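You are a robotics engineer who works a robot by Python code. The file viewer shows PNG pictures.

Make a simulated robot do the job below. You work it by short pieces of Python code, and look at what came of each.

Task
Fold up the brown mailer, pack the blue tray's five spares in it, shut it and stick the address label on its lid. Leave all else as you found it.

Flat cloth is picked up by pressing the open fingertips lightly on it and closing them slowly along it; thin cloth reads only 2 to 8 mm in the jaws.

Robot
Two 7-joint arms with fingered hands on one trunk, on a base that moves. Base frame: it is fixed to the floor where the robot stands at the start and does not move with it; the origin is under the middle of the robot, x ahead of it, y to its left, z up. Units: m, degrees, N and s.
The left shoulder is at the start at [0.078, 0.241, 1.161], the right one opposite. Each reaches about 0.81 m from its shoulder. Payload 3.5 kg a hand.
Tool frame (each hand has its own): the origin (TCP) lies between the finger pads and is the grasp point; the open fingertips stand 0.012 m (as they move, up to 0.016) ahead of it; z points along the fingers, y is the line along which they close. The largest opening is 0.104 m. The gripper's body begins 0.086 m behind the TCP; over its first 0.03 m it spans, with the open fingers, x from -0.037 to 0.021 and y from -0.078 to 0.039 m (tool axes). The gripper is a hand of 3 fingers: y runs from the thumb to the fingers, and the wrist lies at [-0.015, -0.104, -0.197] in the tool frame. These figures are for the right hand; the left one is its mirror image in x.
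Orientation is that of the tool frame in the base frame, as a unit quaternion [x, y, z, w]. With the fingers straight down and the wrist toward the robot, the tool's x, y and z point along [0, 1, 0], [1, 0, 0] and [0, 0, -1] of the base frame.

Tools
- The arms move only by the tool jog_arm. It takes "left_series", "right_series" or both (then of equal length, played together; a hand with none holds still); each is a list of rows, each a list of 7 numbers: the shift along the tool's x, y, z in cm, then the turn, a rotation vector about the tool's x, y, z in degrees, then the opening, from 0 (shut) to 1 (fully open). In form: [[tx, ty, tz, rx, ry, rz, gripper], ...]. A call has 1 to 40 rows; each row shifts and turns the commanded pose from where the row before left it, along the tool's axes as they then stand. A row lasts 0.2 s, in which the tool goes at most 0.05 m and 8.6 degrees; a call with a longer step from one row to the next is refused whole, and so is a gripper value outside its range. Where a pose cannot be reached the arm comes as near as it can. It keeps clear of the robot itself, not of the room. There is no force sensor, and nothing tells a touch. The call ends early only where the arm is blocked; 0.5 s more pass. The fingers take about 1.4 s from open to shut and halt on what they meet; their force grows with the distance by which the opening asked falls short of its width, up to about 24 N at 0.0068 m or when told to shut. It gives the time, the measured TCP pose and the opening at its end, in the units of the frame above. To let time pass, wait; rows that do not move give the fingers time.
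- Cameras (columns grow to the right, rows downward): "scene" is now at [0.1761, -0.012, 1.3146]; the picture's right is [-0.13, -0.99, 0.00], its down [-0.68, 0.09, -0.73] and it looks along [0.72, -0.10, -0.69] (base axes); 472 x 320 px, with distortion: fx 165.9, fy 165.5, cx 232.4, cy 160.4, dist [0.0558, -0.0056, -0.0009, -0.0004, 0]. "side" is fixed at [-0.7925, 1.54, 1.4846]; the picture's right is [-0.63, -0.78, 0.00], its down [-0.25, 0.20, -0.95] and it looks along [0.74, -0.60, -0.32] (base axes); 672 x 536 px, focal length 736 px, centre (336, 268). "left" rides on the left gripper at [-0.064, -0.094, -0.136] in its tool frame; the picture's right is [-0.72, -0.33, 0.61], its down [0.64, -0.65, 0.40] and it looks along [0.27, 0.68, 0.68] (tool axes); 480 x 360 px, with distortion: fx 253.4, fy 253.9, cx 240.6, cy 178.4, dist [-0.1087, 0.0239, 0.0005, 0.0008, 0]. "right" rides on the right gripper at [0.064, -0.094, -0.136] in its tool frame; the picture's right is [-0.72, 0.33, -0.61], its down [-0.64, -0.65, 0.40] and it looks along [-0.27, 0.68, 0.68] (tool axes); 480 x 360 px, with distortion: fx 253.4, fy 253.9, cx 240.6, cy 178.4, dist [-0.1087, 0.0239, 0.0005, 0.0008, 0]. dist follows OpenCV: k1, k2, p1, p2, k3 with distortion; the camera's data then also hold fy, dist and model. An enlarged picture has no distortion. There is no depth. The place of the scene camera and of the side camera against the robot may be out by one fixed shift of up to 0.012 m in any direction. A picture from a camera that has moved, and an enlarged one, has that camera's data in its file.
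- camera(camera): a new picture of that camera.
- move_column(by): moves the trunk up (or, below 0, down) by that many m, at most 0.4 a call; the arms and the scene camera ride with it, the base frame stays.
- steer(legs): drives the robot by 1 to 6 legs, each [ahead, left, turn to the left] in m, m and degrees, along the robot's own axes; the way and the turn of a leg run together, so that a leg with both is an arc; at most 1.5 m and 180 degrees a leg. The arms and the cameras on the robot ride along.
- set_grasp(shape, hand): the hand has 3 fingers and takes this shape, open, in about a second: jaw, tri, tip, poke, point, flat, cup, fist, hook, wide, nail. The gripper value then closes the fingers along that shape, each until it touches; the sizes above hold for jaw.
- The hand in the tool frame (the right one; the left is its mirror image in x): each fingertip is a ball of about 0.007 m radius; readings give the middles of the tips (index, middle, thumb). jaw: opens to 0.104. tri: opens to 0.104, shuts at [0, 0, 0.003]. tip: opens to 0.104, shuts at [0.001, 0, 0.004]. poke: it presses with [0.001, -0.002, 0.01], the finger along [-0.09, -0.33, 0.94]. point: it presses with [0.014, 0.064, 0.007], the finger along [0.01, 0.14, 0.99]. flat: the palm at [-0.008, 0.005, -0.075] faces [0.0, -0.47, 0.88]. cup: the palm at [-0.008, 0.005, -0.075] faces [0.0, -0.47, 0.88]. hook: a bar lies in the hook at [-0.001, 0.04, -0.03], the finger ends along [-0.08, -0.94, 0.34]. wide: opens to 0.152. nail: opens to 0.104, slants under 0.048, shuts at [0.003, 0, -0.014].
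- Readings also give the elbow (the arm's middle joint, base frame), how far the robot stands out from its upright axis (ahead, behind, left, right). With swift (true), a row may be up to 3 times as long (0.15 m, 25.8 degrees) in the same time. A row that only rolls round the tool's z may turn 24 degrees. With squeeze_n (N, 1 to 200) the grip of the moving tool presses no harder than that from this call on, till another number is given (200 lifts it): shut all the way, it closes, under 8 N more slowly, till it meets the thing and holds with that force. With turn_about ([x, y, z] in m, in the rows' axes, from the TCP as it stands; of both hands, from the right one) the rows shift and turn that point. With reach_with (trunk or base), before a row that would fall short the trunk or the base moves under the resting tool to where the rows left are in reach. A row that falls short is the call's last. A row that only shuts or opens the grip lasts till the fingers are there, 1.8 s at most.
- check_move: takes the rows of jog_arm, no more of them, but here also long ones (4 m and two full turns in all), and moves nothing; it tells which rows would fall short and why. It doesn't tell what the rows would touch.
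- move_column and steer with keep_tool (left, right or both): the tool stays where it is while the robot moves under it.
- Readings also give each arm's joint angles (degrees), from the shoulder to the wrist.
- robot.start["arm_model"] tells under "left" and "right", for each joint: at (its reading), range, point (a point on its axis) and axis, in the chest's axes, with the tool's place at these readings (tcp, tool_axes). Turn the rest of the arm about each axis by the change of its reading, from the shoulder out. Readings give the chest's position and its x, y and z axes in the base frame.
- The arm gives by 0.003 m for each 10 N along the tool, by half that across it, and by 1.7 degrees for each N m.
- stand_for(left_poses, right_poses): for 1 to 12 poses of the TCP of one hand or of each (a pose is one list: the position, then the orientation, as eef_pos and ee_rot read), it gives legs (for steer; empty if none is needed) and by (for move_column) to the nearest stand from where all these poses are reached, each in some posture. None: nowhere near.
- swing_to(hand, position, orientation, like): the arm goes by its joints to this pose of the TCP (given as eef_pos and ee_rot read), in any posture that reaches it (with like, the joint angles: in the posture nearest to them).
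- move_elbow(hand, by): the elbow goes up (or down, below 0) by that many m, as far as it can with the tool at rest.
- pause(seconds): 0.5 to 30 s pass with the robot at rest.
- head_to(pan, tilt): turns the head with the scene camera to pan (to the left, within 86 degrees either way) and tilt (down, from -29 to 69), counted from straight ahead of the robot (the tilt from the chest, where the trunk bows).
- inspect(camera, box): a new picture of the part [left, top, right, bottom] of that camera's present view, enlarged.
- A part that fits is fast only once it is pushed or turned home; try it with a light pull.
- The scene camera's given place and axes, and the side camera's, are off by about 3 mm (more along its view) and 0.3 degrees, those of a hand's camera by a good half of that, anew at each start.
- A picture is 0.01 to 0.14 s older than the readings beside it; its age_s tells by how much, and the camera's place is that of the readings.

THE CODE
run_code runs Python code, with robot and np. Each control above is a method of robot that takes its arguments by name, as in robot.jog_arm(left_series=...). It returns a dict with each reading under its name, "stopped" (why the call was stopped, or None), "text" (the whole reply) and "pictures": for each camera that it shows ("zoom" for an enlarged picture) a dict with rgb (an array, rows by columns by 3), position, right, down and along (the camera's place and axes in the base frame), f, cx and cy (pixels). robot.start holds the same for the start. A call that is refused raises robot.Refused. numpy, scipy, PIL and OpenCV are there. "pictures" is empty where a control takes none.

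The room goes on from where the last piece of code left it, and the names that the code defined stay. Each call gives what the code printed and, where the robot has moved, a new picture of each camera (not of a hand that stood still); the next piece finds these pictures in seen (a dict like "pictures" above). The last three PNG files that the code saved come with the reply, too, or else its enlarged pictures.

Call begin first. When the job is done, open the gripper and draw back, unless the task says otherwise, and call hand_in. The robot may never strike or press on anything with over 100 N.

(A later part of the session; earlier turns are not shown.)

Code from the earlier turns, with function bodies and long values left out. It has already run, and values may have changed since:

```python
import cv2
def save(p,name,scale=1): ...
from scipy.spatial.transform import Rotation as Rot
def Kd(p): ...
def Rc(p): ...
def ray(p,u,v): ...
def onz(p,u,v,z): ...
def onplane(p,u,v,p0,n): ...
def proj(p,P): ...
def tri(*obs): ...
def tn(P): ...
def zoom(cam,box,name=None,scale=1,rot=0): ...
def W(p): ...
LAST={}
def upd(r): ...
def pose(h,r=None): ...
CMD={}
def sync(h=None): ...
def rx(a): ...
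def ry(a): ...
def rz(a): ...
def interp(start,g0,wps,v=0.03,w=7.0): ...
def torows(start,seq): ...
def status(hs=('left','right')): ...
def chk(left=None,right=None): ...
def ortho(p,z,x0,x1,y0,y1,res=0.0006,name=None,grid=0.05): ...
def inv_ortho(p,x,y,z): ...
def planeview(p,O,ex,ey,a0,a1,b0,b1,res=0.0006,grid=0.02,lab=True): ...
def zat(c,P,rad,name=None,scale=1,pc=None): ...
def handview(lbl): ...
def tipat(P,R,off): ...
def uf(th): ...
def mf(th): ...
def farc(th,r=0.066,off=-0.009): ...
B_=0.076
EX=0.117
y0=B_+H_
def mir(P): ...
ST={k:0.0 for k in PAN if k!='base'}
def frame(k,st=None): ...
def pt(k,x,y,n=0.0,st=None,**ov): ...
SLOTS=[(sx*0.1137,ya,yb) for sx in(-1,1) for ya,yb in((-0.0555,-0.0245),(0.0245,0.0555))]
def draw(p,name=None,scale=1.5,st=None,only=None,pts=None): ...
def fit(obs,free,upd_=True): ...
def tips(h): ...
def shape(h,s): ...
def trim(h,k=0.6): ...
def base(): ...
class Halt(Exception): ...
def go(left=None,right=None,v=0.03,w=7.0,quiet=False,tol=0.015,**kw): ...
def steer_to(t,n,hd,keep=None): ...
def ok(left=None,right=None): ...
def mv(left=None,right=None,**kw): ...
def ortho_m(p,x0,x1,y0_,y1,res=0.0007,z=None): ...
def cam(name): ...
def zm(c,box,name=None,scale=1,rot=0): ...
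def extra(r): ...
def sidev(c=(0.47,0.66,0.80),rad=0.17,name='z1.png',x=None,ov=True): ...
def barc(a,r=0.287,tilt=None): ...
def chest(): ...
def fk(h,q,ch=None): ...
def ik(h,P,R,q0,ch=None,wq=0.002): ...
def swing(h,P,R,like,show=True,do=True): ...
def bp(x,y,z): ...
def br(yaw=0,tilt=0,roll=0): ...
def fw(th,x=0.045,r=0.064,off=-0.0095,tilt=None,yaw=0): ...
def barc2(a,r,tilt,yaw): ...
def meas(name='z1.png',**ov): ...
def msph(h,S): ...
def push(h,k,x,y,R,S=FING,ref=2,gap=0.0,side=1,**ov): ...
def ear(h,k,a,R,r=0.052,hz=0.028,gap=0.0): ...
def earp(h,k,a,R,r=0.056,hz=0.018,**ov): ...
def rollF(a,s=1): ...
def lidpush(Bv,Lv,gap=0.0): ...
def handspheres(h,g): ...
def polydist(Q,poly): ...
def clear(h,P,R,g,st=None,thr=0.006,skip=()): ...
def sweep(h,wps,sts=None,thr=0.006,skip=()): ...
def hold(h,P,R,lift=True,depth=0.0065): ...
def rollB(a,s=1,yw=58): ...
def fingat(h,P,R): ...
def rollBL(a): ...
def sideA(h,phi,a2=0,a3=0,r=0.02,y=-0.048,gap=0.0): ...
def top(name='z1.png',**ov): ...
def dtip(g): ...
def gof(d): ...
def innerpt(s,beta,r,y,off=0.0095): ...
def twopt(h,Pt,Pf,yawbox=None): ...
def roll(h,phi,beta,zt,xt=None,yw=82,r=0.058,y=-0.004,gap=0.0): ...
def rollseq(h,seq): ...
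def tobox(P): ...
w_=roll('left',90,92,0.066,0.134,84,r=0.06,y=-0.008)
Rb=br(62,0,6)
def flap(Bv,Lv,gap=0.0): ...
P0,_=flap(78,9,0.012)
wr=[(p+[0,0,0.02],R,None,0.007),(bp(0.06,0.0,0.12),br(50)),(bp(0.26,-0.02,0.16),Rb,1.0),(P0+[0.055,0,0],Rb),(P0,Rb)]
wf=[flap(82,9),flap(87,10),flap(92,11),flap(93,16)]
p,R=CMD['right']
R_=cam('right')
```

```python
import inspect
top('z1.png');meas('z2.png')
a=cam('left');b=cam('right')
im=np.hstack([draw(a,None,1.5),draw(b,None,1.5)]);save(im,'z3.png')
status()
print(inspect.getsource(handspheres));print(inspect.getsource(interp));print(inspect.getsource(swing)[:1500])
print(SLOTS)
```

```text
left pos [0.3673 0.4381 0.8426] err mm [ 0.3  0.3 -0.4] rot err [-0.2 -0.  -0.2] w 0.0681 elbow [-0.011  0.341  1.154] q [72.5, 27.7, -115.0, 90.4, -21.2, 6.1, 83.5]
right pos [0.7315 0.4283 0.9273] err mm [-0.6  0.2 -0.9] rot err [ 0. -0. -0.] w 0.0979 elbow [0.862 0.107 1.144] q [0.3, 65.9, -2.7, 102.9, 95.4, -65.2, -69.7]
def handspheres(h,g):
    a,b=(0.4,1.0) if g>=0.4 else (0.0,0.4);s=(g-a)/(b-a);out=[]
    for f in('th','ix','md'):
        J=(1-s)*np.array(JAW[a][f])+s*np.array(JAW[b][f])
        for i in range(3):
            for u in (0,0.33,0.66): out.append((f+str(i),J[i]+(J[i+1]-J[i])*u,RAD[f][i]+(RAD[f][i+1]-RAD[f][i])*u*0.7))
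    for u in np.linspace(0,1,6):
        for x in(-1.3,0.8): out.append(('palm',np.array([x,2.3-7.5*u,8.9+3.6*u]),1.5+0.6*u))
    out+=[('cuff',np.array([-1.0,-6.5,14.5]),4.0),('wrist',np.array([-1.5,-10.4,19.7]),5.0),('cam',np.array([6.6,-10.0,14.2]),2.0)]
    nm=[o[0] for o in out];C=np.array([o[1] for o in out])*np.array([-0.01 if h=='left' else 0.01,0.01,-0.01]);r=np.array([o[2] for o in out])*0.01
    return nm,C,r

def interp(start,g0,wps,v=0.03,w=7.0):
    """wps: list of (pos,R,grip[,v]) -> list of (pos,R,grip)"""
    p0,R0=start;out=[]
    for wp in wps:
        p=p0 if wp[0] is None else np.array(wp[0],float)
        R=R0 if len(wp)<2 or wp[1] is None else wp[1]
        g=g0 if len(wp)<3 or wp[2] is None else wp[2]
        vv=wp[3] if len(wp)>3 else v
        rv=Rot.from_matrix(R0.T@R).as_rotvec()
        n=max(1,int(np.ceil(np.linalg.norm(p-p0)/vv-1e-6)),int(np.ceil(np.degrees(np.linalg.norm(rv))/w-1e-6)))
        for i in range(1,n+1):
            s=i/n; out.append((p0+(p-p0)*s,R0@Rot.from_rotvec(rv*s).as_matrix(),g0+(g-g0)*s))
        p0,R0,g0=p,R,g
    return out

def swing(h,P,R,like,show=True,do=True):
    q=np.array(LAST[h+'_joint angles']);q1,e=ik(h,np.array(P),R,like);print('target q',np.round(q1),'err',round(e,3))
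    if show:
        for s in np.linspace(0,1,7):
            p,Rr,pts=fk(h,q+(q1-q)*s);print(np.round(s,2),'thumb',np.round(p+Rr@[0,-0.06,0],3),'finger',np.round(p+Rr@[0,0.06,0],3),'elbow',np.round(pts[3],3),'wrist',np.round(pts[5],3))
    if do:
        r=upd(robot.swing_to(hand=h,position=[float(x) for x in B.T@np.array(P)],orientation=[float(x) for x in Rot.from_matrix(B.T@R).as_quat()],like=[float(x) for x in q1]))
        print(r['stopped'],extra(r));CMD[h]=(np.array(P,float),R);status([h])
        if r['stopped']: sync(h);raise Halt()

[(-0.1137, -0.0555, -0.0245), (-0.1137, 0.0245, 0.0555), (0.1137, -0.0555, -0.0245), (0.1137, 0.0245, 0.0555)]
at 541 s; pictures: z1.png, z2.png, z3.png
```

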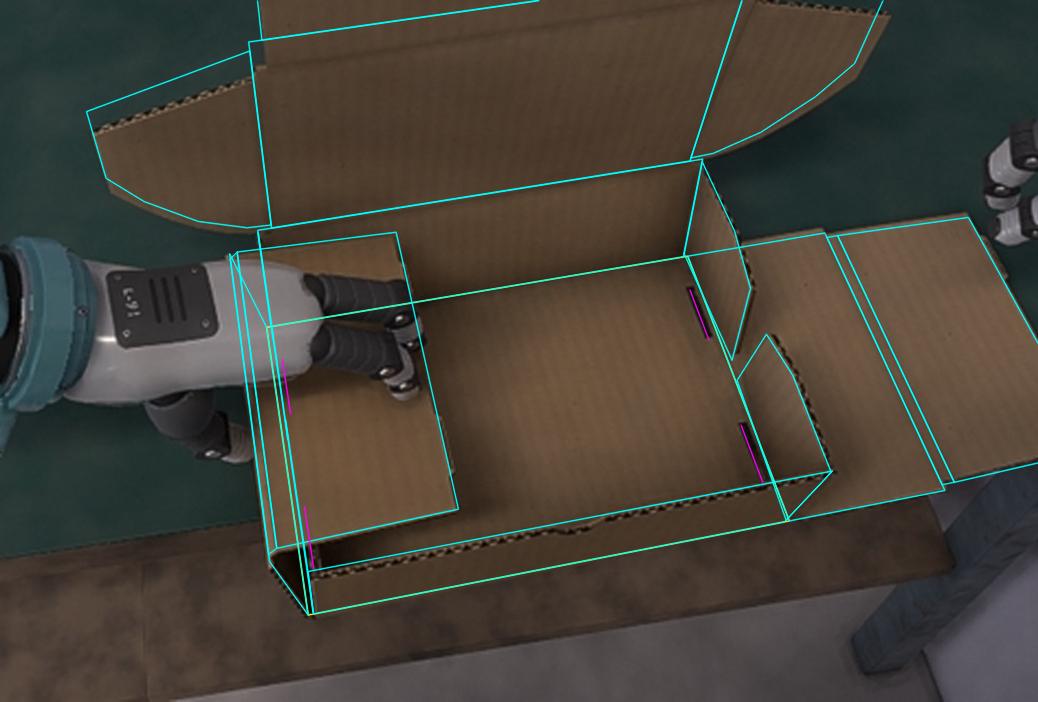

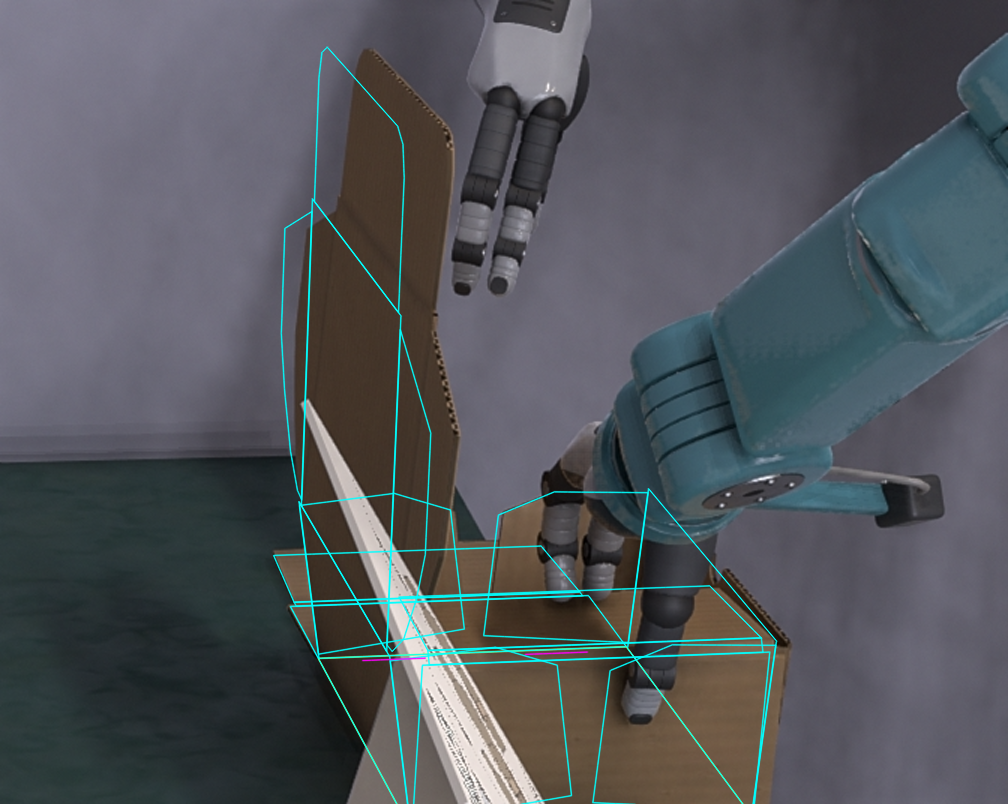

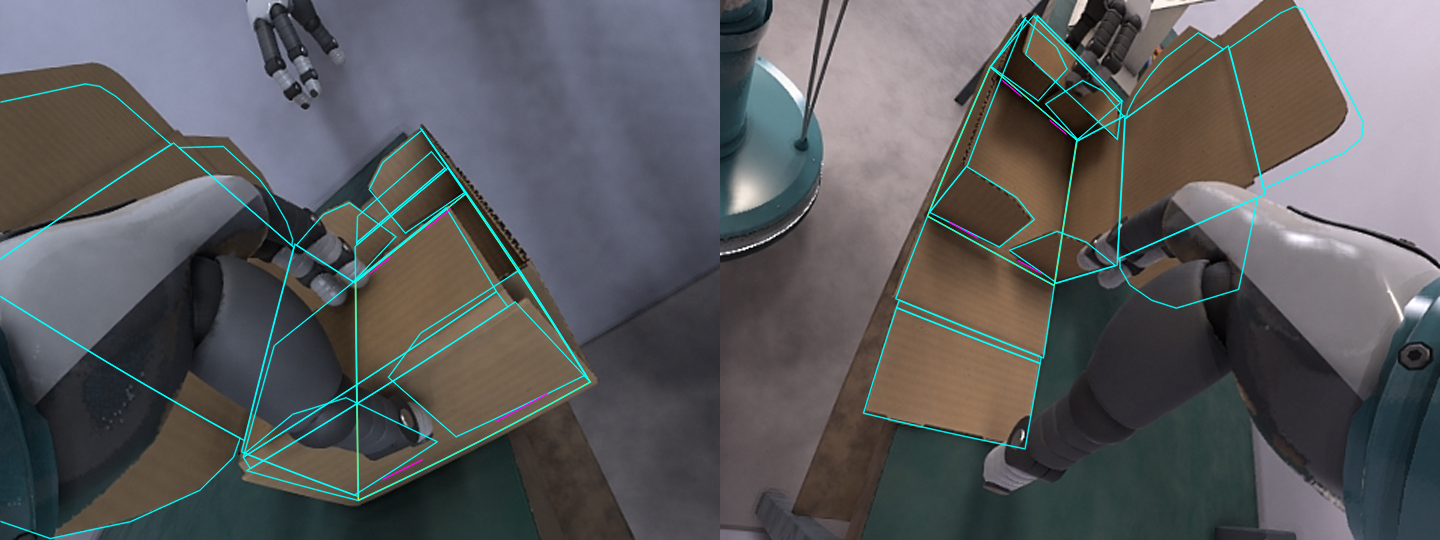

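```python
z=zat('right',bp(-0.115,0,0.045),0.09)
save(z,'z1.png',2);draw(z,'z2.png',2,only=['base','FL','BL','L1','L2','L3','F','B'])
```

```text
at 543 s; pictures: z1.png, z2.png
```

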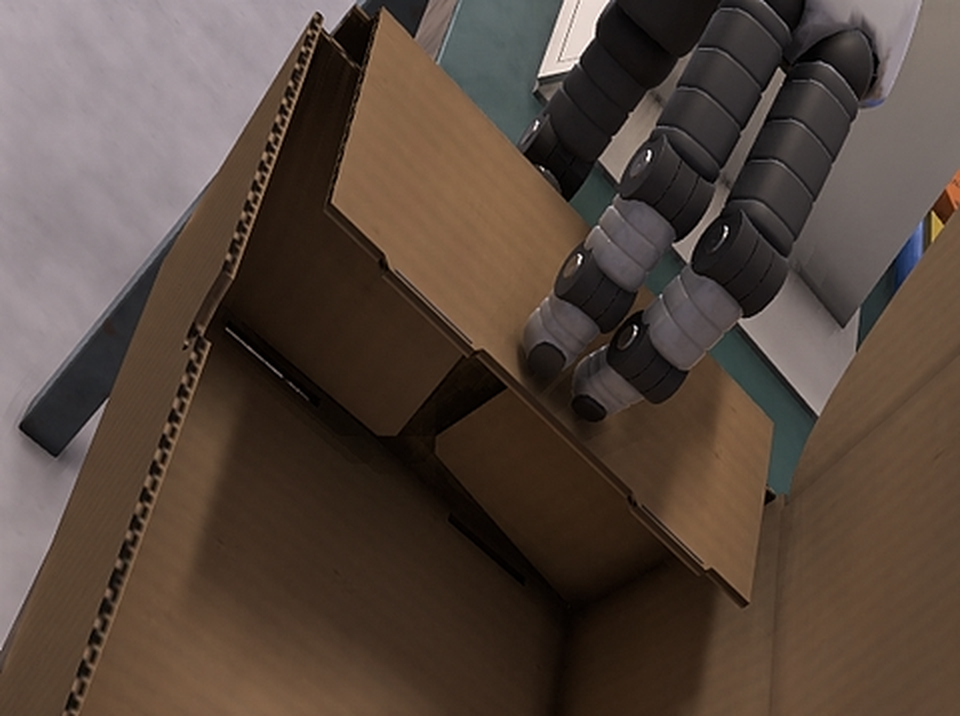

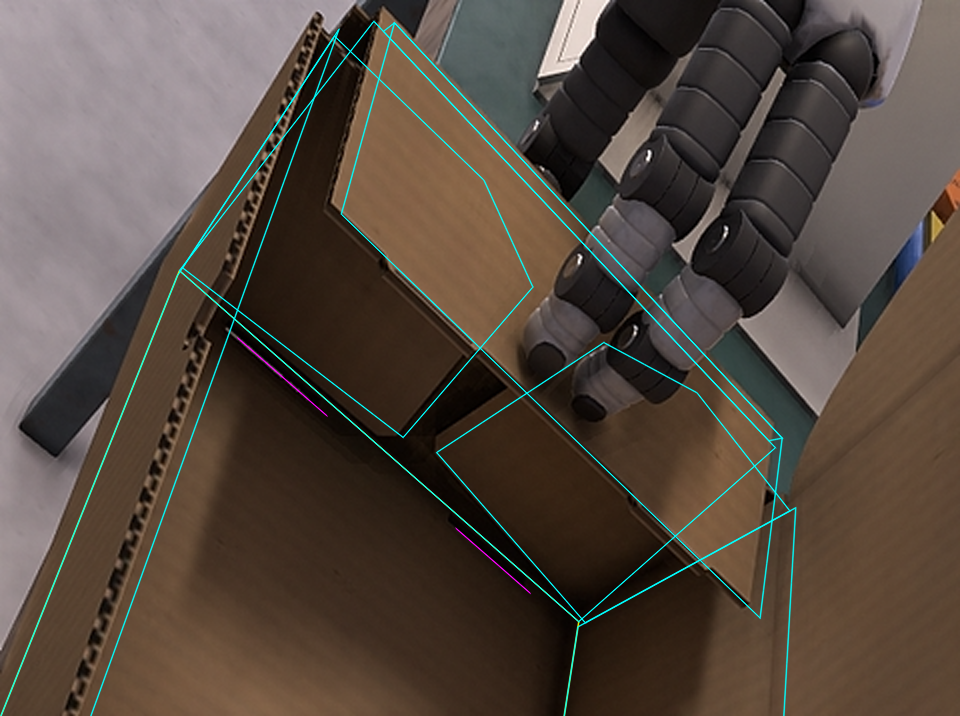

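```python
zs=zat('scene',bp(0,0,0.07),0.17)
obs=[(z,2,228,328,'base',-0.1137,-0.0555),(z,2,320,404,'base',-0.1137,-0.0245),(z,2,450,517,'base',-0.1137,0.0245),(z,2,525,582,'base',-0.1137,0.0555),
 (zs,2.2,693,288,'base',0.1137,0.0555),(zs,2.2,712,338,'base',0.1137,0.0245),(zs,2.2,744,423,'base',0.1137,-0.0245),(zs,2.2,767,481,'base',0.1137,-0.0555)]
fit(obs[:4],['x','y'],False);fit(obs[4:],['x','y'],False);fit(obs,['x','y','yaw'],False)
z2=zat('right',bp(0.115,0,0.04),0.1);draw(z2,'z1.png',2,only=['base','FR','BR','R1','F','B'])
save(z2,'z2.png',2)
```

```text
{'x': 0.4712, 'y': 0.4536} res mm [ 0.6 -0.6 -0.   0.1 -0.2  0.2 -0.3  0.3]
{'x': 0.4752, 'y': 0.4569} res mm [ 0.  -0.   0.   0.   0.2  0.  -0.3 -0. ]
{'x': 0.4742, 'y': 0.4548, 'yaw': 3.4833} res mm [-0.8  1.2 -1.2  1.7 -1.1  1.4 -1.1  1.3 -1.8  0.6 -1.3  0.6 -0.4  0.5 -0.4  0.4]
at 545 s; pictures: z1.png, z2.png
```

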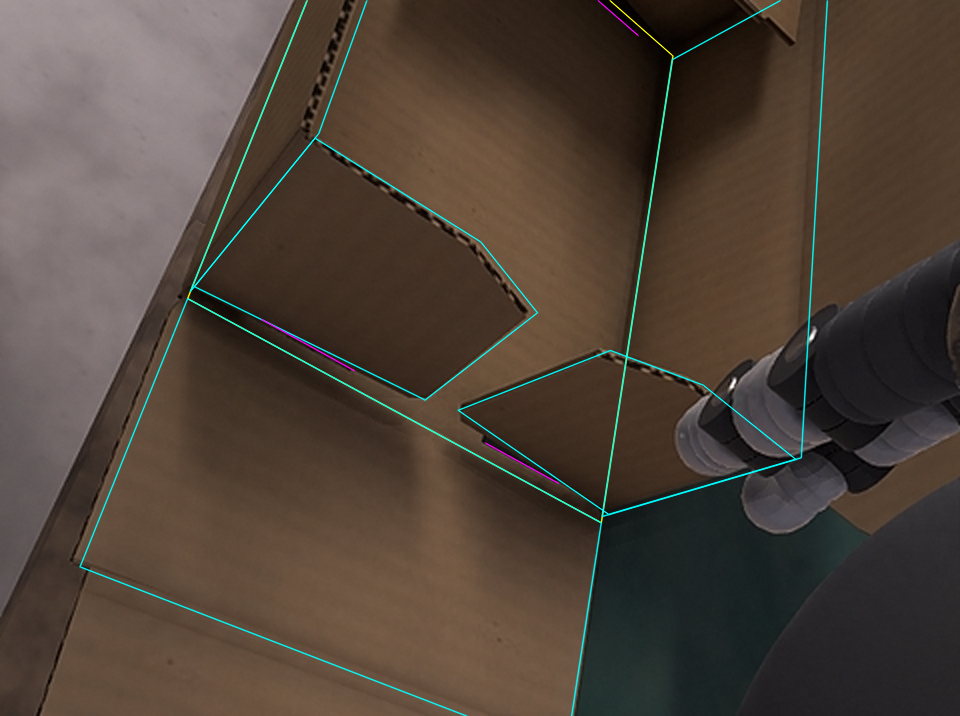

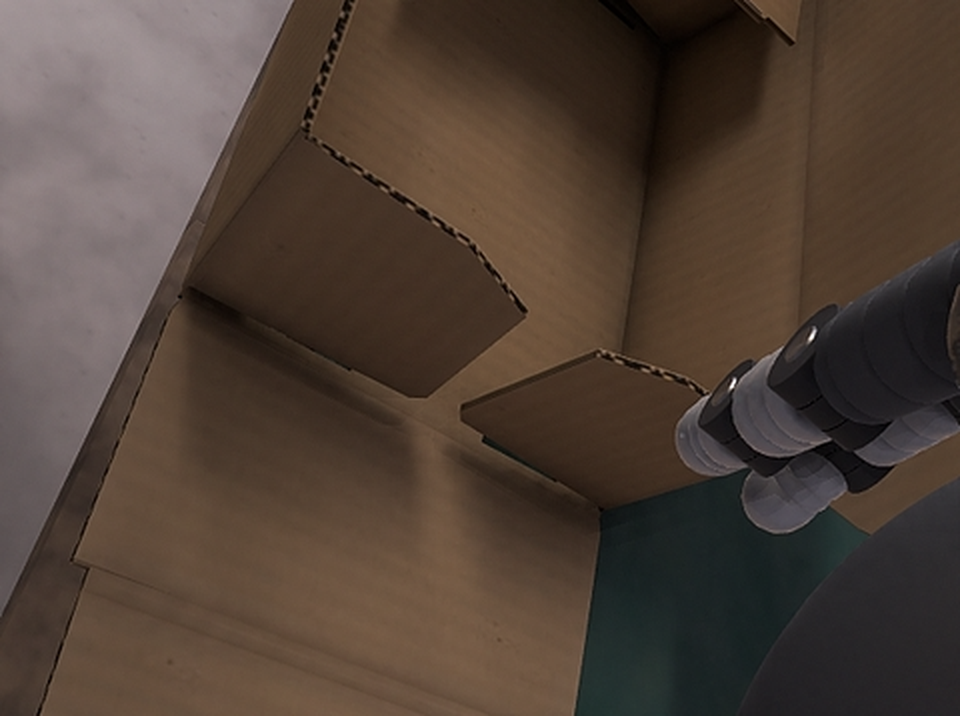

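```python
ST.update(x=0.4735,y=0.4552,yaw=2.8,L=13,T=6,F=83)
Pe=pt('BR',EX+0.042,B_+0.055);print(tobox(Pe))
for yw,rl in [(88,0),(88,-15),(88,15),(80,-15),(80,-22)]:
    R=br(yw,0,rl);print(yw,rl,'z axis',np.round(R[:,2],2))
    for g in (0.35,0.0):
        print(g,clear('right',Pe,R,g,thr=0.02,skip=('BR',)))
    print('  B90',clear('right',pt('BR',EX+0.042,B_+0.055,B=90),R,0,st=dict(ST,B=90),thr=0.02,skip=('BR',)))
    q,e=ik('right',Pe,R,LAST['right_joint angles']);print('  q',np.round(q),round(e,4),np.round(fk('right',q)[2][3],3))
```

```text
[0.117  0.0421 0.0623]
88 0 z axis [ 0.  0. -1.]
0.35 {'B': (np.float64(19.3), 'md1'), 'L': (np.float64(7.5), 'palm'), 'LR': (np.float64(-13.4), 'cuff')}
0.0 {'B': (np.float64(19.7), 'md1'), 'L': (np.float64(7.5), 'palm'), 'LR': (np.float64(-13.4), 'cuff')}
  B90 {'B': (np.float64(17.0), 'md2'), 'L': (np.float64(-5.5), 'palm'), 'LR': (np.float64(-32.9), 'cuff')}
  q [ 36.  32. -31.  70.  78. -80. -82.] 0.0019 [0.736 0.246 1.056]
88 -15 z axis [-0.    0.26 -0.97]
0.35 {}
0.0 {}
  B90 {'L': (np.float64(19.2), 'palm'), 'LR': (np.float64(3.9), 'cuff')}
  q [ 25.  37. -27.  85.  75. -67. -86.] 0.001 [0.761 0.198 1.045]
88 15 z axis [ 0.   -0.26 -0.97]
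0.35 {'B': (np.float64(13.1), 'md2'), 'L': (np.float64(-16.3), 'palm'), 'LR': (np.float64(-31.4), 'cuff')}
0.0 {'B': (np.float64(13.3), 'md2'), 'L': (np.float64(-16.3), 'palm'), 'LR': (np.float64(-31.4), 'cuff')}
  B90 {'B': (np.float64(9.4), 'md2'), 'L': (np.float64(-9.4), 'md2'), 'LR': (np.float64(-21.1), 'palm')}
  q [ 48.  24. -33.  46.  77. -92. -84.] 0.0046 [0.695 0.299 1.079]
80 -15 z axis [ 0.03  0.26 -0.97]
0.35 {'B': (np.float64(16.9), 'md1'), 'L': (np.float64(19.8), 'md1')}
0.0 {'B': (np.float64(19.2), 'md1')}
  B90 {'B': (np.float64(17.8), 'md1'), 'L': (np.float64(16.3), 'palm'), 'LR': (np.float64(12.1), 'cuff')}
  q [ 22.  38. -26.  89.  71. -62. -76.] 0.0008 [0.763 0.185 1.041]
80 -22 z axis [ 0.05  0.37 -0.93]
0.35 {'B': (np.float64(17.7), 'md0')}
0.0 {}
  B90 {'B': (np.float64(18.9), 'md1')}
  q [ 17.  39. -24.  94.  68. -56. -78.] 0.0007 [0.768 0.165 1.037]
at 545 s; pictures: none, as the robot has not moved
```

```python
R=br(85,0,-17);Pe=pt('BR',EX+0.044,B_+0.052)
up=Pe-R[:,2]*0.07
wps=[(up+[0.03,0,0.02],R,0.4),(up,R,0.4),(Pe,R,0.4,0.012)]
sweep('right',wps,thr=0.012)
mv(right=wps)
z=zat('right',Pe,0.07);draw(z,'z1.png',1.6,only=['base','FR','BR','R1','F','B'],pts=tips('right'))
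```

```text
sweep right {}
right pos [0.5891 0.4995 0.8197] err mm [ 0.7 -1.1  0.6] rot err [ 0.1 -0.2  0.1] w 0.0419 elbow [0.771 0.186 1.049] q [22.5, 39.4, -28.7, 87.7, 74.7, -61.1, -82.7]
at 550 s; pictures: scene, right, side, z1.png
```

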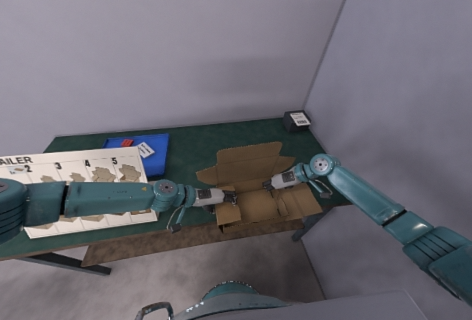

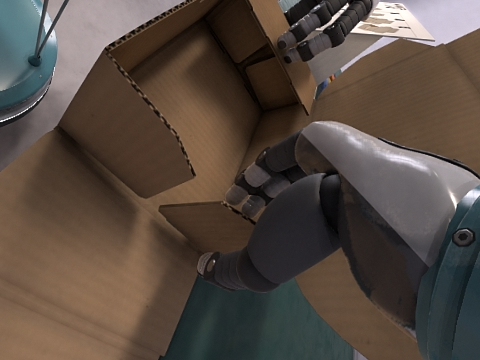

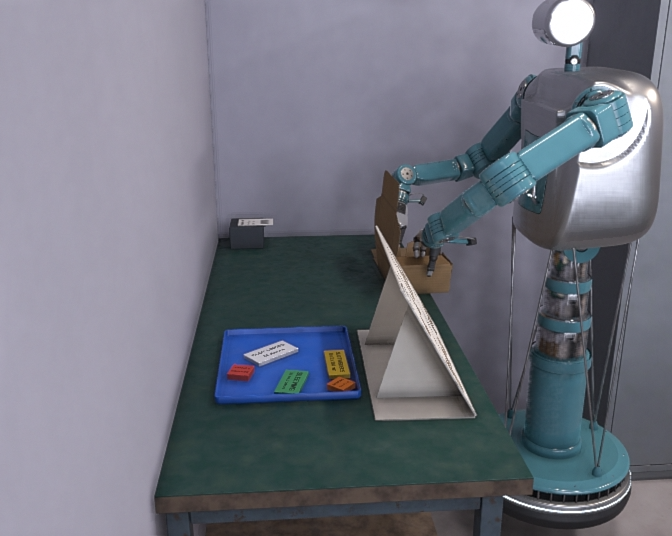

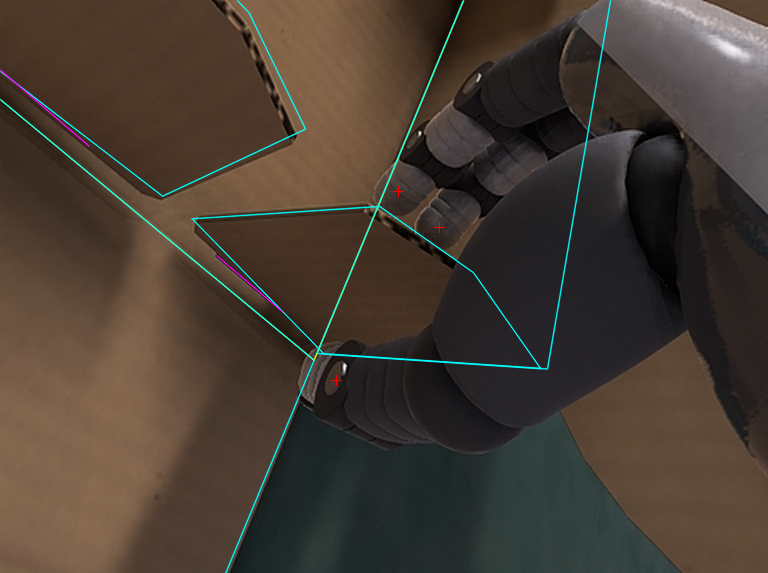

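```python
P,R=CMD['right']
go(right=[(P,R,0.0)],squeeze_n=15)
H0=bp(0,B_,0.002);ax=rz(ST['yaw'])@np.array([1.,0,0])
def rotab(P,R,H,ax,deg):
    Q=Rot.from_rotvec(np.radians(deg)*np.array(ax)).as_matrix();return (H+Q@(P-H),Q@R)
wps=[rotab(P,R,H0,ax,d) for d in (3,6,9)]
wps[-1]=(wps[-1][0]-[0,0,0.001],wps[-1][1])
go(right=wps,v=0.003)
ST['B']=90
top('z1.png');z=zat('right',bp(-0.1,0,0.045),0.1);draw(z,'z2.png',2,only=['base','FL','BL','L1','L2','L3','F','B'])
```

```text
right pos [0.5892 0.4995 0.8199] err mm [ 0.7 -1.   0.8] rot err [ 0.1 -0.2  0.1] w 0.0 elbow [0.771 0.186 1.049] q [22.5, 39.4, -28.7, 87.8, 74.7, -61.1, -82.6]
right pos [0.5879 0.4918 0.8144] err mm [-1.  -0.2  2.7] rot err [0.3 0.1 0.1] w 0.0 elbow [0.777 0.153 1.044] q [14.0, 41.0, -25.8, 93.4, 73.8, -50.9, -88.2]
at 554 s; pictures: scene, right, side, z1.png, z2.png
```

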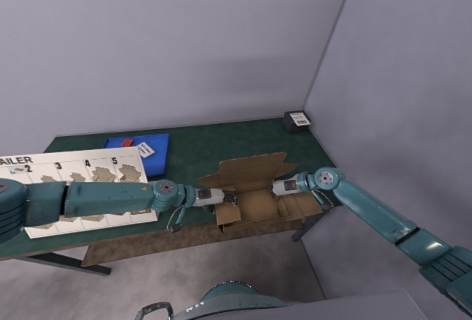

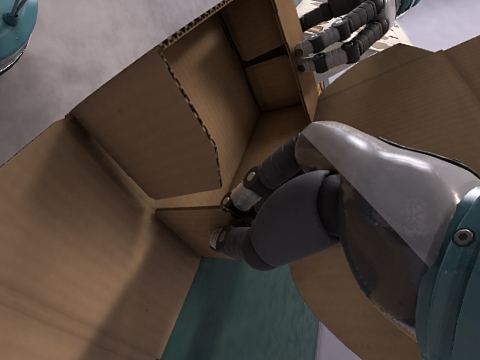

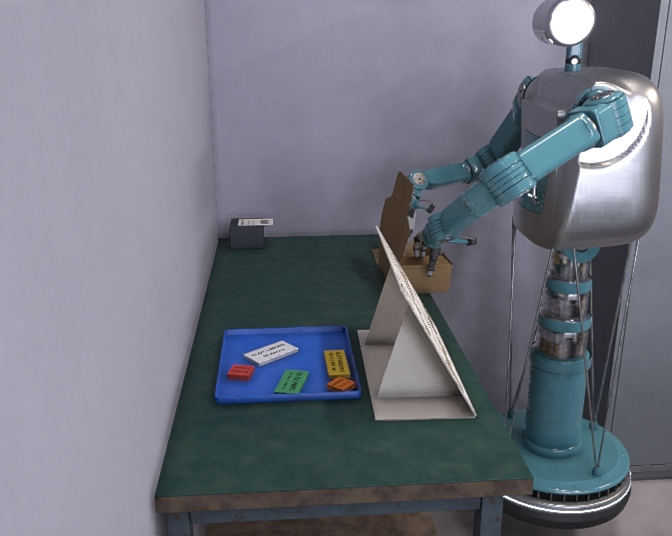

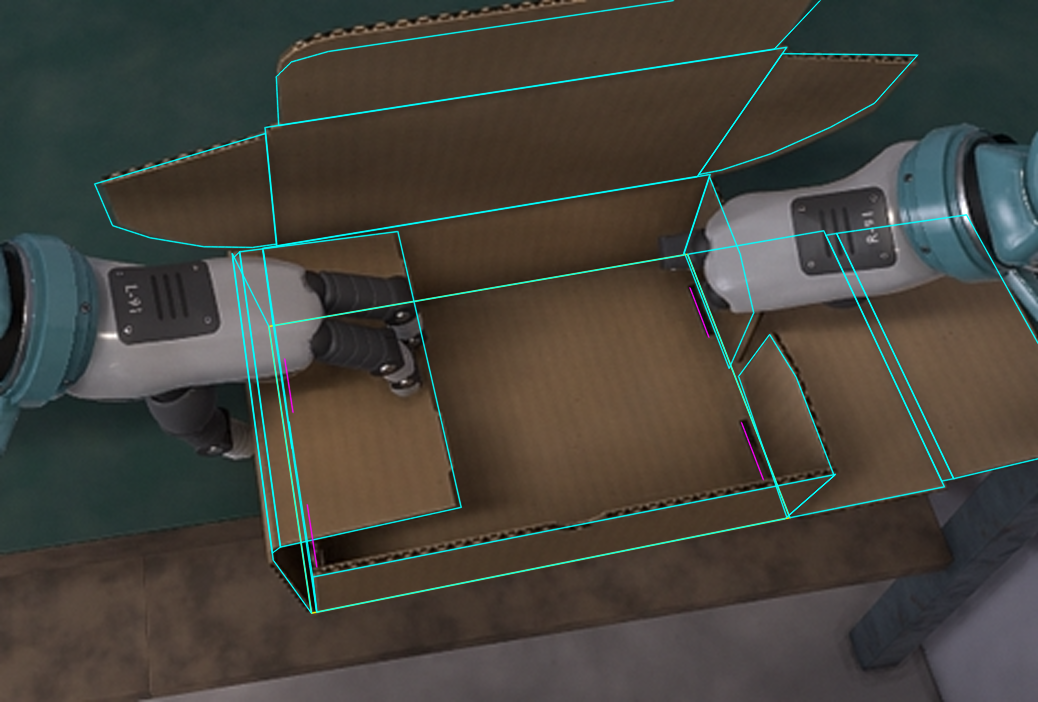

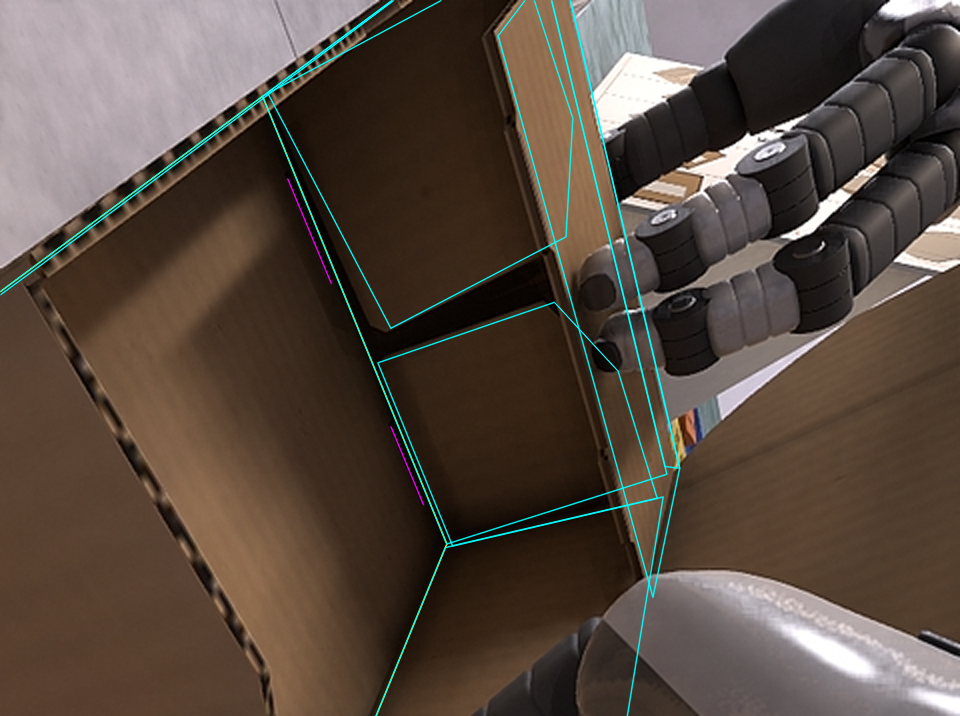

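```python
ST['F']=84.5
print([np.round(tobox(t),4) for t in tips('left')])
seq=[(86,97,0.060,0.136,84,0),(90,100,0.058,0.1305,84,0),(90,110,0.055,0.13,84,0),(90,120,0.051,0.13,85,0),(90,135,0.045,0.13,86,0),(90,150,0.038,0.13,87,0),(90,165,0.032,0.13,88,0),(90,180,0.029,0.13,88,0)]
wps=rollseq('left',seq)
for w_,s in zip(wps,seq):
    P,R,g=w_;print(s[:2],np.round(tobox(P),4),'g',round(g,3),'tilt',round(np.degrees(np.arcsin(R[2,1])),1),'thumb',np.round(tobox(P+R@[0,-dtip(g)/2,0.002]),4),'fing',np.round(tobox(P+R@[0,dtip(g)/2,0.0035]),4))
sweep('left',wps,[dict(L1=s[0],L2=min(90,s[1]/2),L3=s[1]/2) for s in seq],thr=0.008)
print(ok(left=wps))
```

```text
[array([-0.0658, -0.0146,  0.0947]), array([-0.0665,  0.0031,  0.0944]), array([-0.1431, -0.016 ,  0.0656])]
(86, 97) [-0.1003 -0.0092  0.0799] g 0.659 tilt 24.9 thumb [-0.1363 -0.013   0.0609] fing [-0.0619 -0.0052  0.0939]
(90, 100) [-0.0941 -0.0092  0.0753] g 0.648 tilt 21.1 thumb [-0.1307 -0.0131  0.0589] fing [-0.0555 -0.0052  0.0865]
(90, 110) [-0.094  -0.0091  0.0686] g 0.613 tilt 16.1 thumb [-0.1302 -0.0129  0.056 ] fing [-0.0563 -0.0052  0.0759]
(90, 120) [-0.0951 -0.0083  0.0615] g 0.575 tilt 11.9 thumb [-0.1301 -0.0114  0.052 ] fing [-0.0589 -0.0052  0.0656]
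(90, 135) [-0.0983 -0.0075  0.0514] g 0.497 tilt 6.1 thumb [-0.13   -0.0097  0.046 ] fing [-0.066  -0.0052  0.0513]
(90, 150) [-0.1033 -0.0066  0.042 ] g 0.396 tilt 2.1 thumb [-0.13  -0.008  0.039] fing [-0.0763 -0.0052  0.0395]
(90, 165) [-0.1096 -0.0059  0.0346] g 0.274 tilt -1.2 thumb [-0.1299 -0.0066  0.033 ] fing [-0.0893 -0.0052  0.0307]
(90, 180) [-0.1166 -0.0056  0.0305] g 0.138 tilt -6.6 thumb [-0.1298 -0.0061  0.03  ] fing [-0.104  -0.0052  0.0255]
{'L1': 86, 'L2': 48, 'L3': 48} {'L1': (2.7, 'th0'), 'L3': (-0.7, 'ix0')}
{'L1': 90, 'L2': 50, 'L3': 50} {'FL': (3.8, 'th0'), 'L1': (1.3, 'th0'), 'L3': (-0.8, 'md0')}
{'L1': 90, 'L2': 55, 'L3': 55} {'FL': (3.0, 'th0'), 'L1': (0.5, 'th0'), 'L3': (-0.9, 'md0')}
{'L1': 90, 'L2': 60, 'L3': 60} {'FL': (2.8, 'th0'), 'L1': (0.3, 'th0'), 'L3': (-0.9, 'md0')}
{'L1': 90, 'L2': 68, 'L3': 68} {'FL': (2.4, 'th0'), 'L1': (-0.1, 'th0'), 'L3': (-1.1, 'ix0')}
{'L1': 90, 'L2': 75, 'L3': 75} {'FL': (2.0, 'th0'), 'BL': (7.0, 'th0'), 'L1': (-0.5, 'th0'), 'L3': (-1.5, 'ix0')}
{'L1': 90, 'L2': 82, 'L3': 82} {'FL': (2.8, 'th0'), 'BL': (6.7, 'th0'), 'L1': (0.3, 'th0'), 'L3': (-1.4, 'ix0')}
{'L1': 90, 'L2': 90, 'L3': 90} {'FL': (3.0, 'ix0'), 'BL': (3.1, 'md0'), 'LL': (7.7, 'cuff'), 'L1': (1.2, 'th0'), 'L3': (-1.0, 'ix0')}
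True
at 554 s; pictures: scene, side
```

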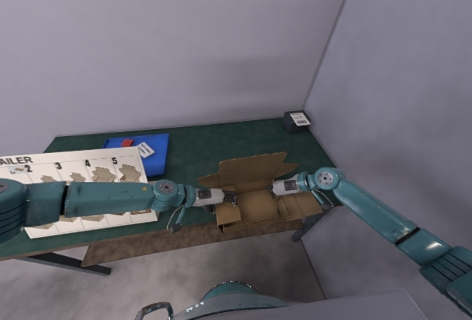

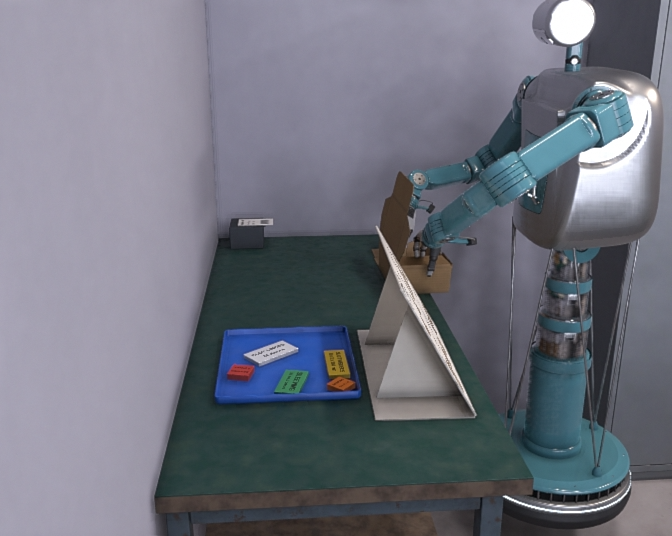

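```python
for w_,s in zip(wps[:4],seq[:4]):
    go(left=[w_],v=0.003,w=2.0,quiet=True)
    p,R=pose('left');print(s[:2],'err',np.round((p-CMD['left'][0])*1000,1),'w',LAST['left_width'],'want',round(w_[2]*0.104,4),[np.round(tobox(t),4) for t in tips('left')][::2])
ST.update(L1=90,L2=60,L3=60)
top('z1.png');z=zat('right',bp(-0.1,0,0.045),0.1);draw(z,'z2.png',2,only=['base','FL','BL','L1','L2','L3','F','B'])
```

```text
(86, 97) err [-0.8  0.   0.1] w 0.0685 want 0.0686 [array([-0.0617, -0.0114,  0.0938]), array([-0.1398, -0.0128,  0.0598])]
(90, 100) err [-1.2  0.6  0.2] w 0.0606 want 0.0673 [array([-0.0611, -0.0105,  0.0845]), array([-0.1296, -0.0118,  0.0594])]
(90, 110) err [ 1.  -0.2 -0.7] w 0.0631 want 0.0638 [array([-0.0575, -0.0122,  0.0742]), array([-0.1305, -0.0131,  0.0541])]
(90, 120) err [-0.2  1.2  1.7] w 0.0536 want 0.0598 [array([-0.0628, -0.0106,  0.0666]), array([-0.129 , -0.0114,  0.0532])]
at 559 s; pictures: scene, left, side, z1.png, z2.png
```

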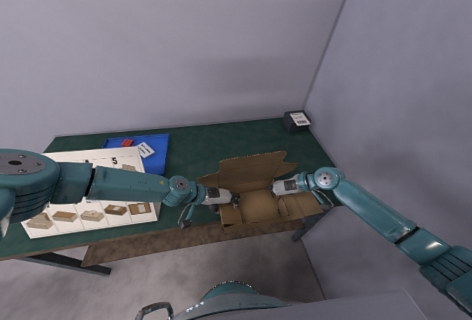

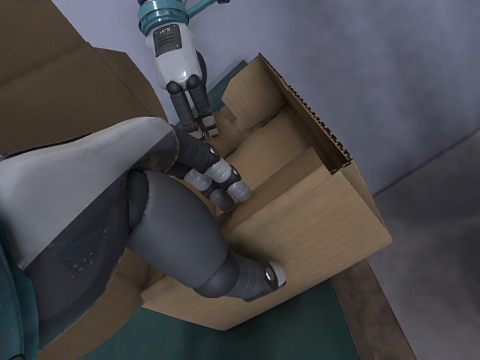

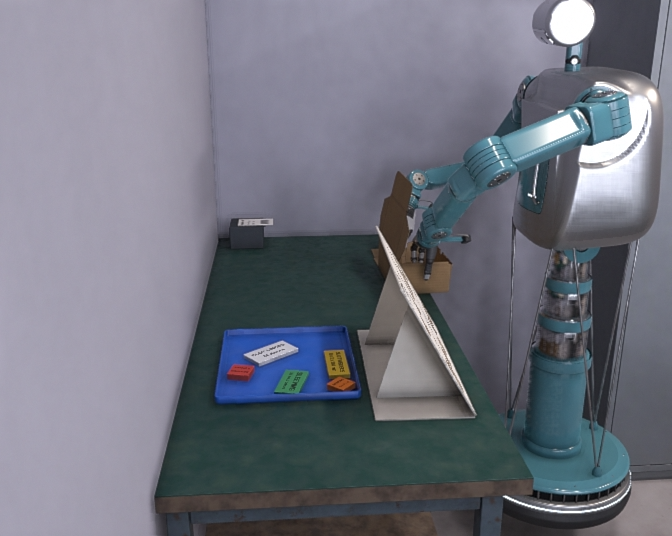

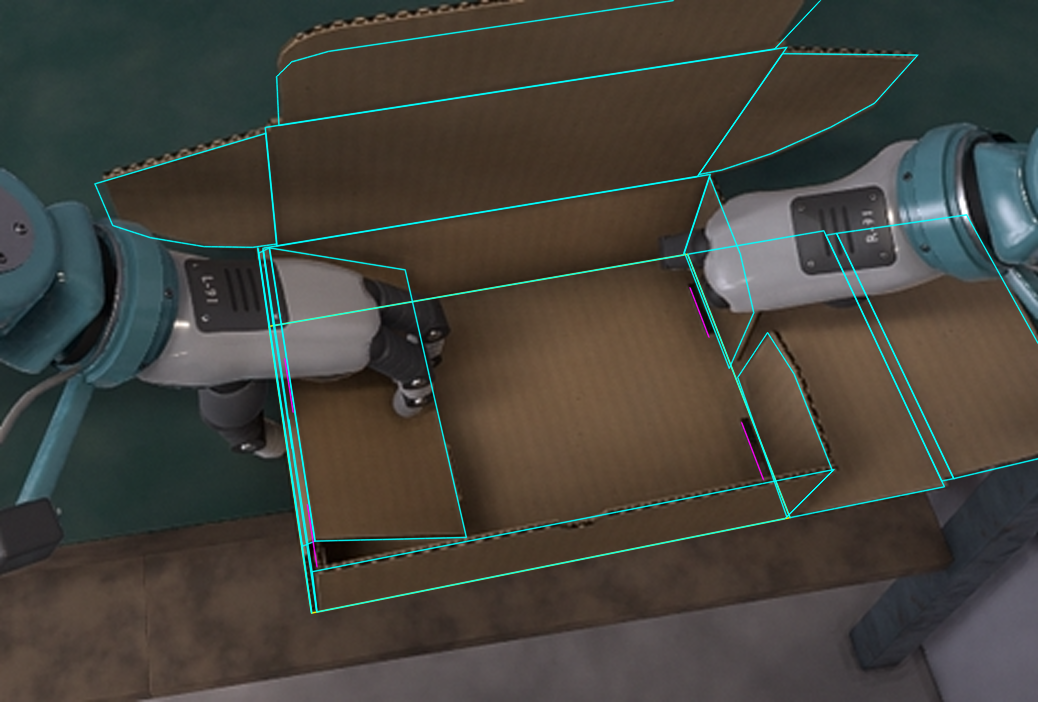

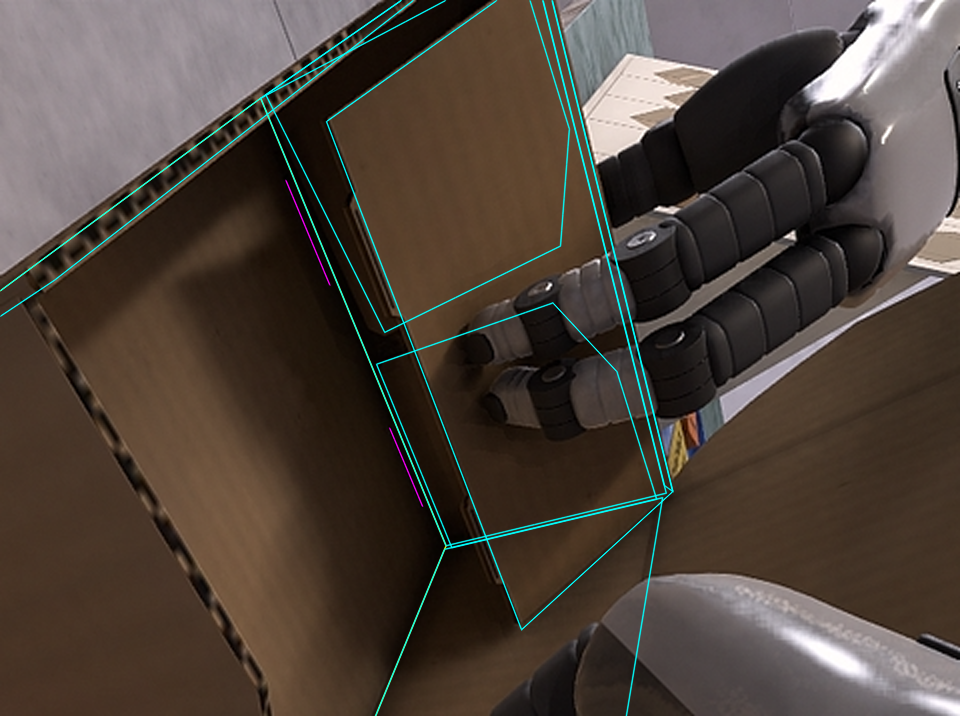

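```python
seq2=[(90,128,0.048,0.13,85,0),(90,136,0.045,0.13,86,0),(90,144,0.041,0.13,86,0),(90,152,0.037,0.13,87,0)]
for w_,s in zip(rollseq('left',seq2),seq2):
    go(left=[w_],v=0.003,w=2.0,quiet=True)
    p,R=pose('left');e=(p-CMD['left'][0])*1000;print(s[:2],'err',np.round(e,1),'w',LAST['left_width'],'want',round(w_[2]*0.104,4),[np.round(tobox(t),4) for t in tips('left')][::2])
    ST.update(L2=s[1]/2,L3=s[1]/2)
    if np.linalg.norm(e)>6: break
top('z1.png');z=zat('right',bp(-0.1,0,0.045),0.1);draw(z,'z2.png',2,only=['base','FL','BL','L1','L2','L3','F','B'])
```

```text
(90, 128) err [1.1 1.4 2. ] w 0.0551 want 0.0558 [array([-0.0621, -0.0096,  0.0597]), array([-0.1308, -0.0095,  0.0501])]
(90, 136) err [0.3 0.4 0.2] w 0.0466 want 0.051 [array([-0.0695, -0.0111,  0.0498]), array([-0.1282, -0.0098,  0.0451])]
(90, 144) err [2.6 0.9 0.8] w 0.0448 want 0.0457 [array([-0.0696, -0.0105,  0.0441]), array([-0.1291, -0.0083,  0.0416])]
(90, 152) err [-1.4  0.8  1.2] w 0.0366 want 0.0396 [array([-0.0823, -0.0106,  0.0386]), array([-0.13  , -0.0089,  0.0381])]
at 563 s; pictures: scene, left, side, z1.png, z2.png
```

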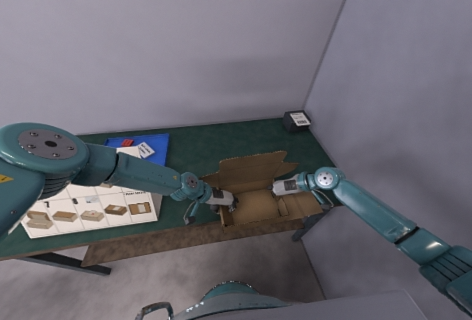

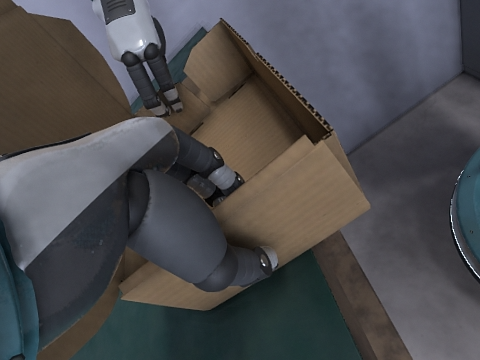

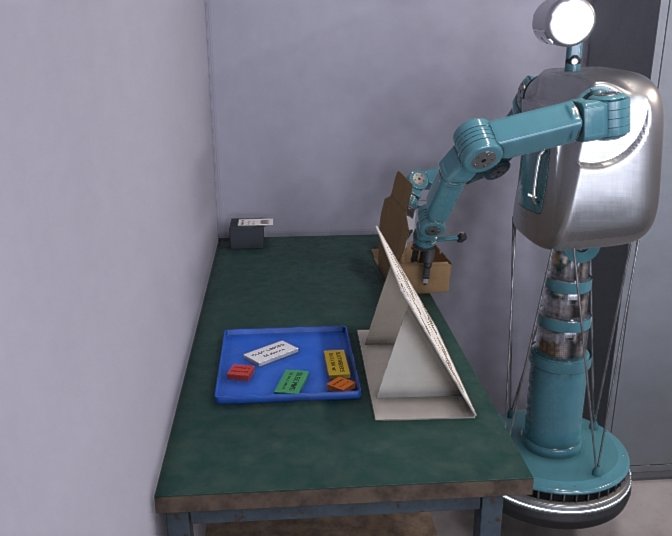

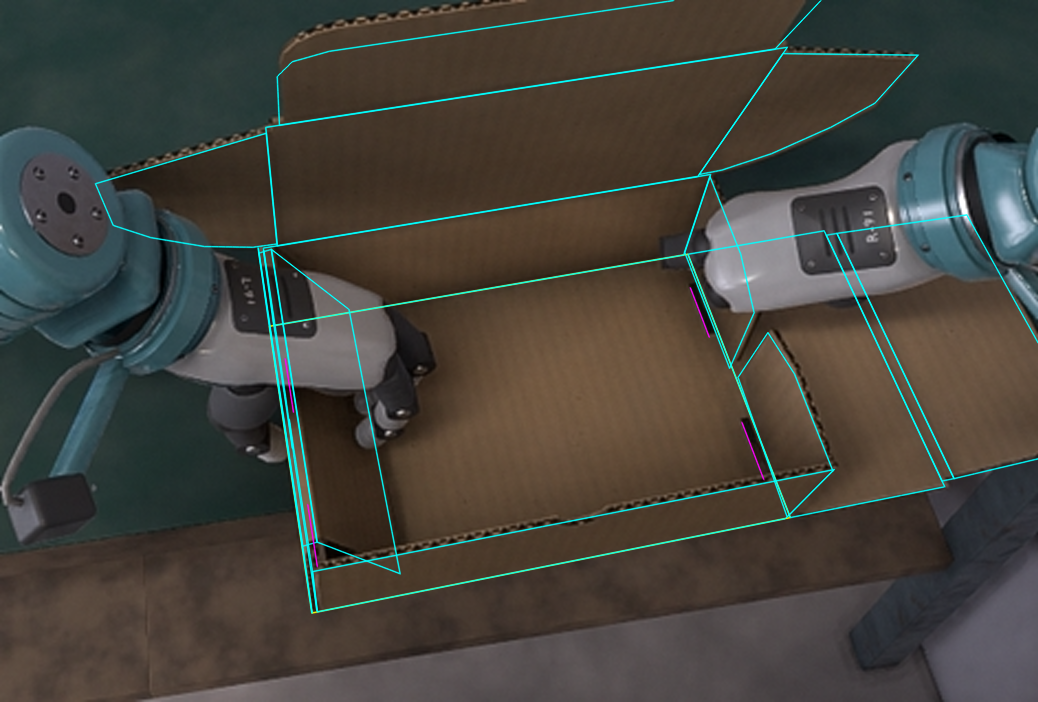

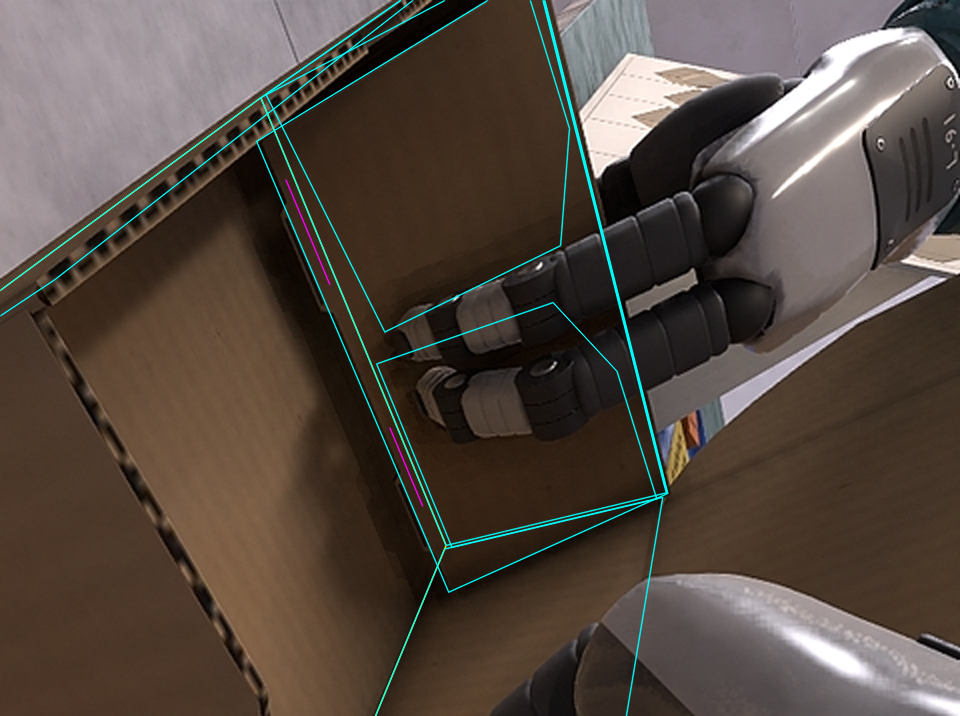

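```python
seq3=[(90,160,0.034,0.13,87,0),(90,168,0.031,0.13,88,0),(90,175,0.029,0.13,88,0),(90,180,0.028,0.13,88,0)]
for w_,s in zip(rollseq('left',seq3),seq3):
    go(left=[w_],v=0.003,w=2.0,quiet=True)
    p,R=pose('left');e=(p-CMD['left'][0])*1000;print(s[:2],'err',np.round(e,1),'w',LAST['left_width'],'want',round(w_[2]*0.104,4),[np.round(tobox(t),4) for t in tips('left')][::2])
    ST.update(L2=s[1]/2,L3=s[1]/2)
    if np.linalg.norm(e)>6: break
top('z1.png');z=zat('right',bp(-0.1,0,0.045),0.1);draw(z,'z2.png',2,only=['base','L3','F','B'])
def bright(p,name,scale=2,gam=0.55):
    im=(255*(p['rgb']/255.)**gam).astype(np.uint8);save(cv2.resize(im,None,fx=scale,fy=scale,interpolation=cv2.INTER_CUBIC),name)
z=zat('right',bp(-0.113,0,0.005),0.075);bright(z,'z3.png')
```

```text
(90, 160) err [-0.1 -0.4  0.7] w 0.0302 want 0.033 [array([-0.0879, -0.0109,  0.035 ]), array([-0.1269, -0.0074,  0.0361])]
(90, 168) err [-0.4 -0.6 -0.2] w 0.0238 want 0.0257 [array([-0.098 , -0.0119,  0.0298]), array([-0.1233, -0.0087,  0.032 ])]
(90, 175) err [ 1.5 -0.2 -0.6] w 0.0204 want 0.0191 [array([-0.0953, -0.0111,  0.0249]), array([-0.1286, -0.0065,  0.0287])]
(90, 180) err [ 0.6 -0.4 -0.6] w 0.0165 want 0.0143 [array([-0.1041, -0.0113,  0.0259]), array([-0.1235, -0.0075,  0.0301])]
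at 566 s; pictures: scene, left, side, z1.png, z2.png, z3.png
```

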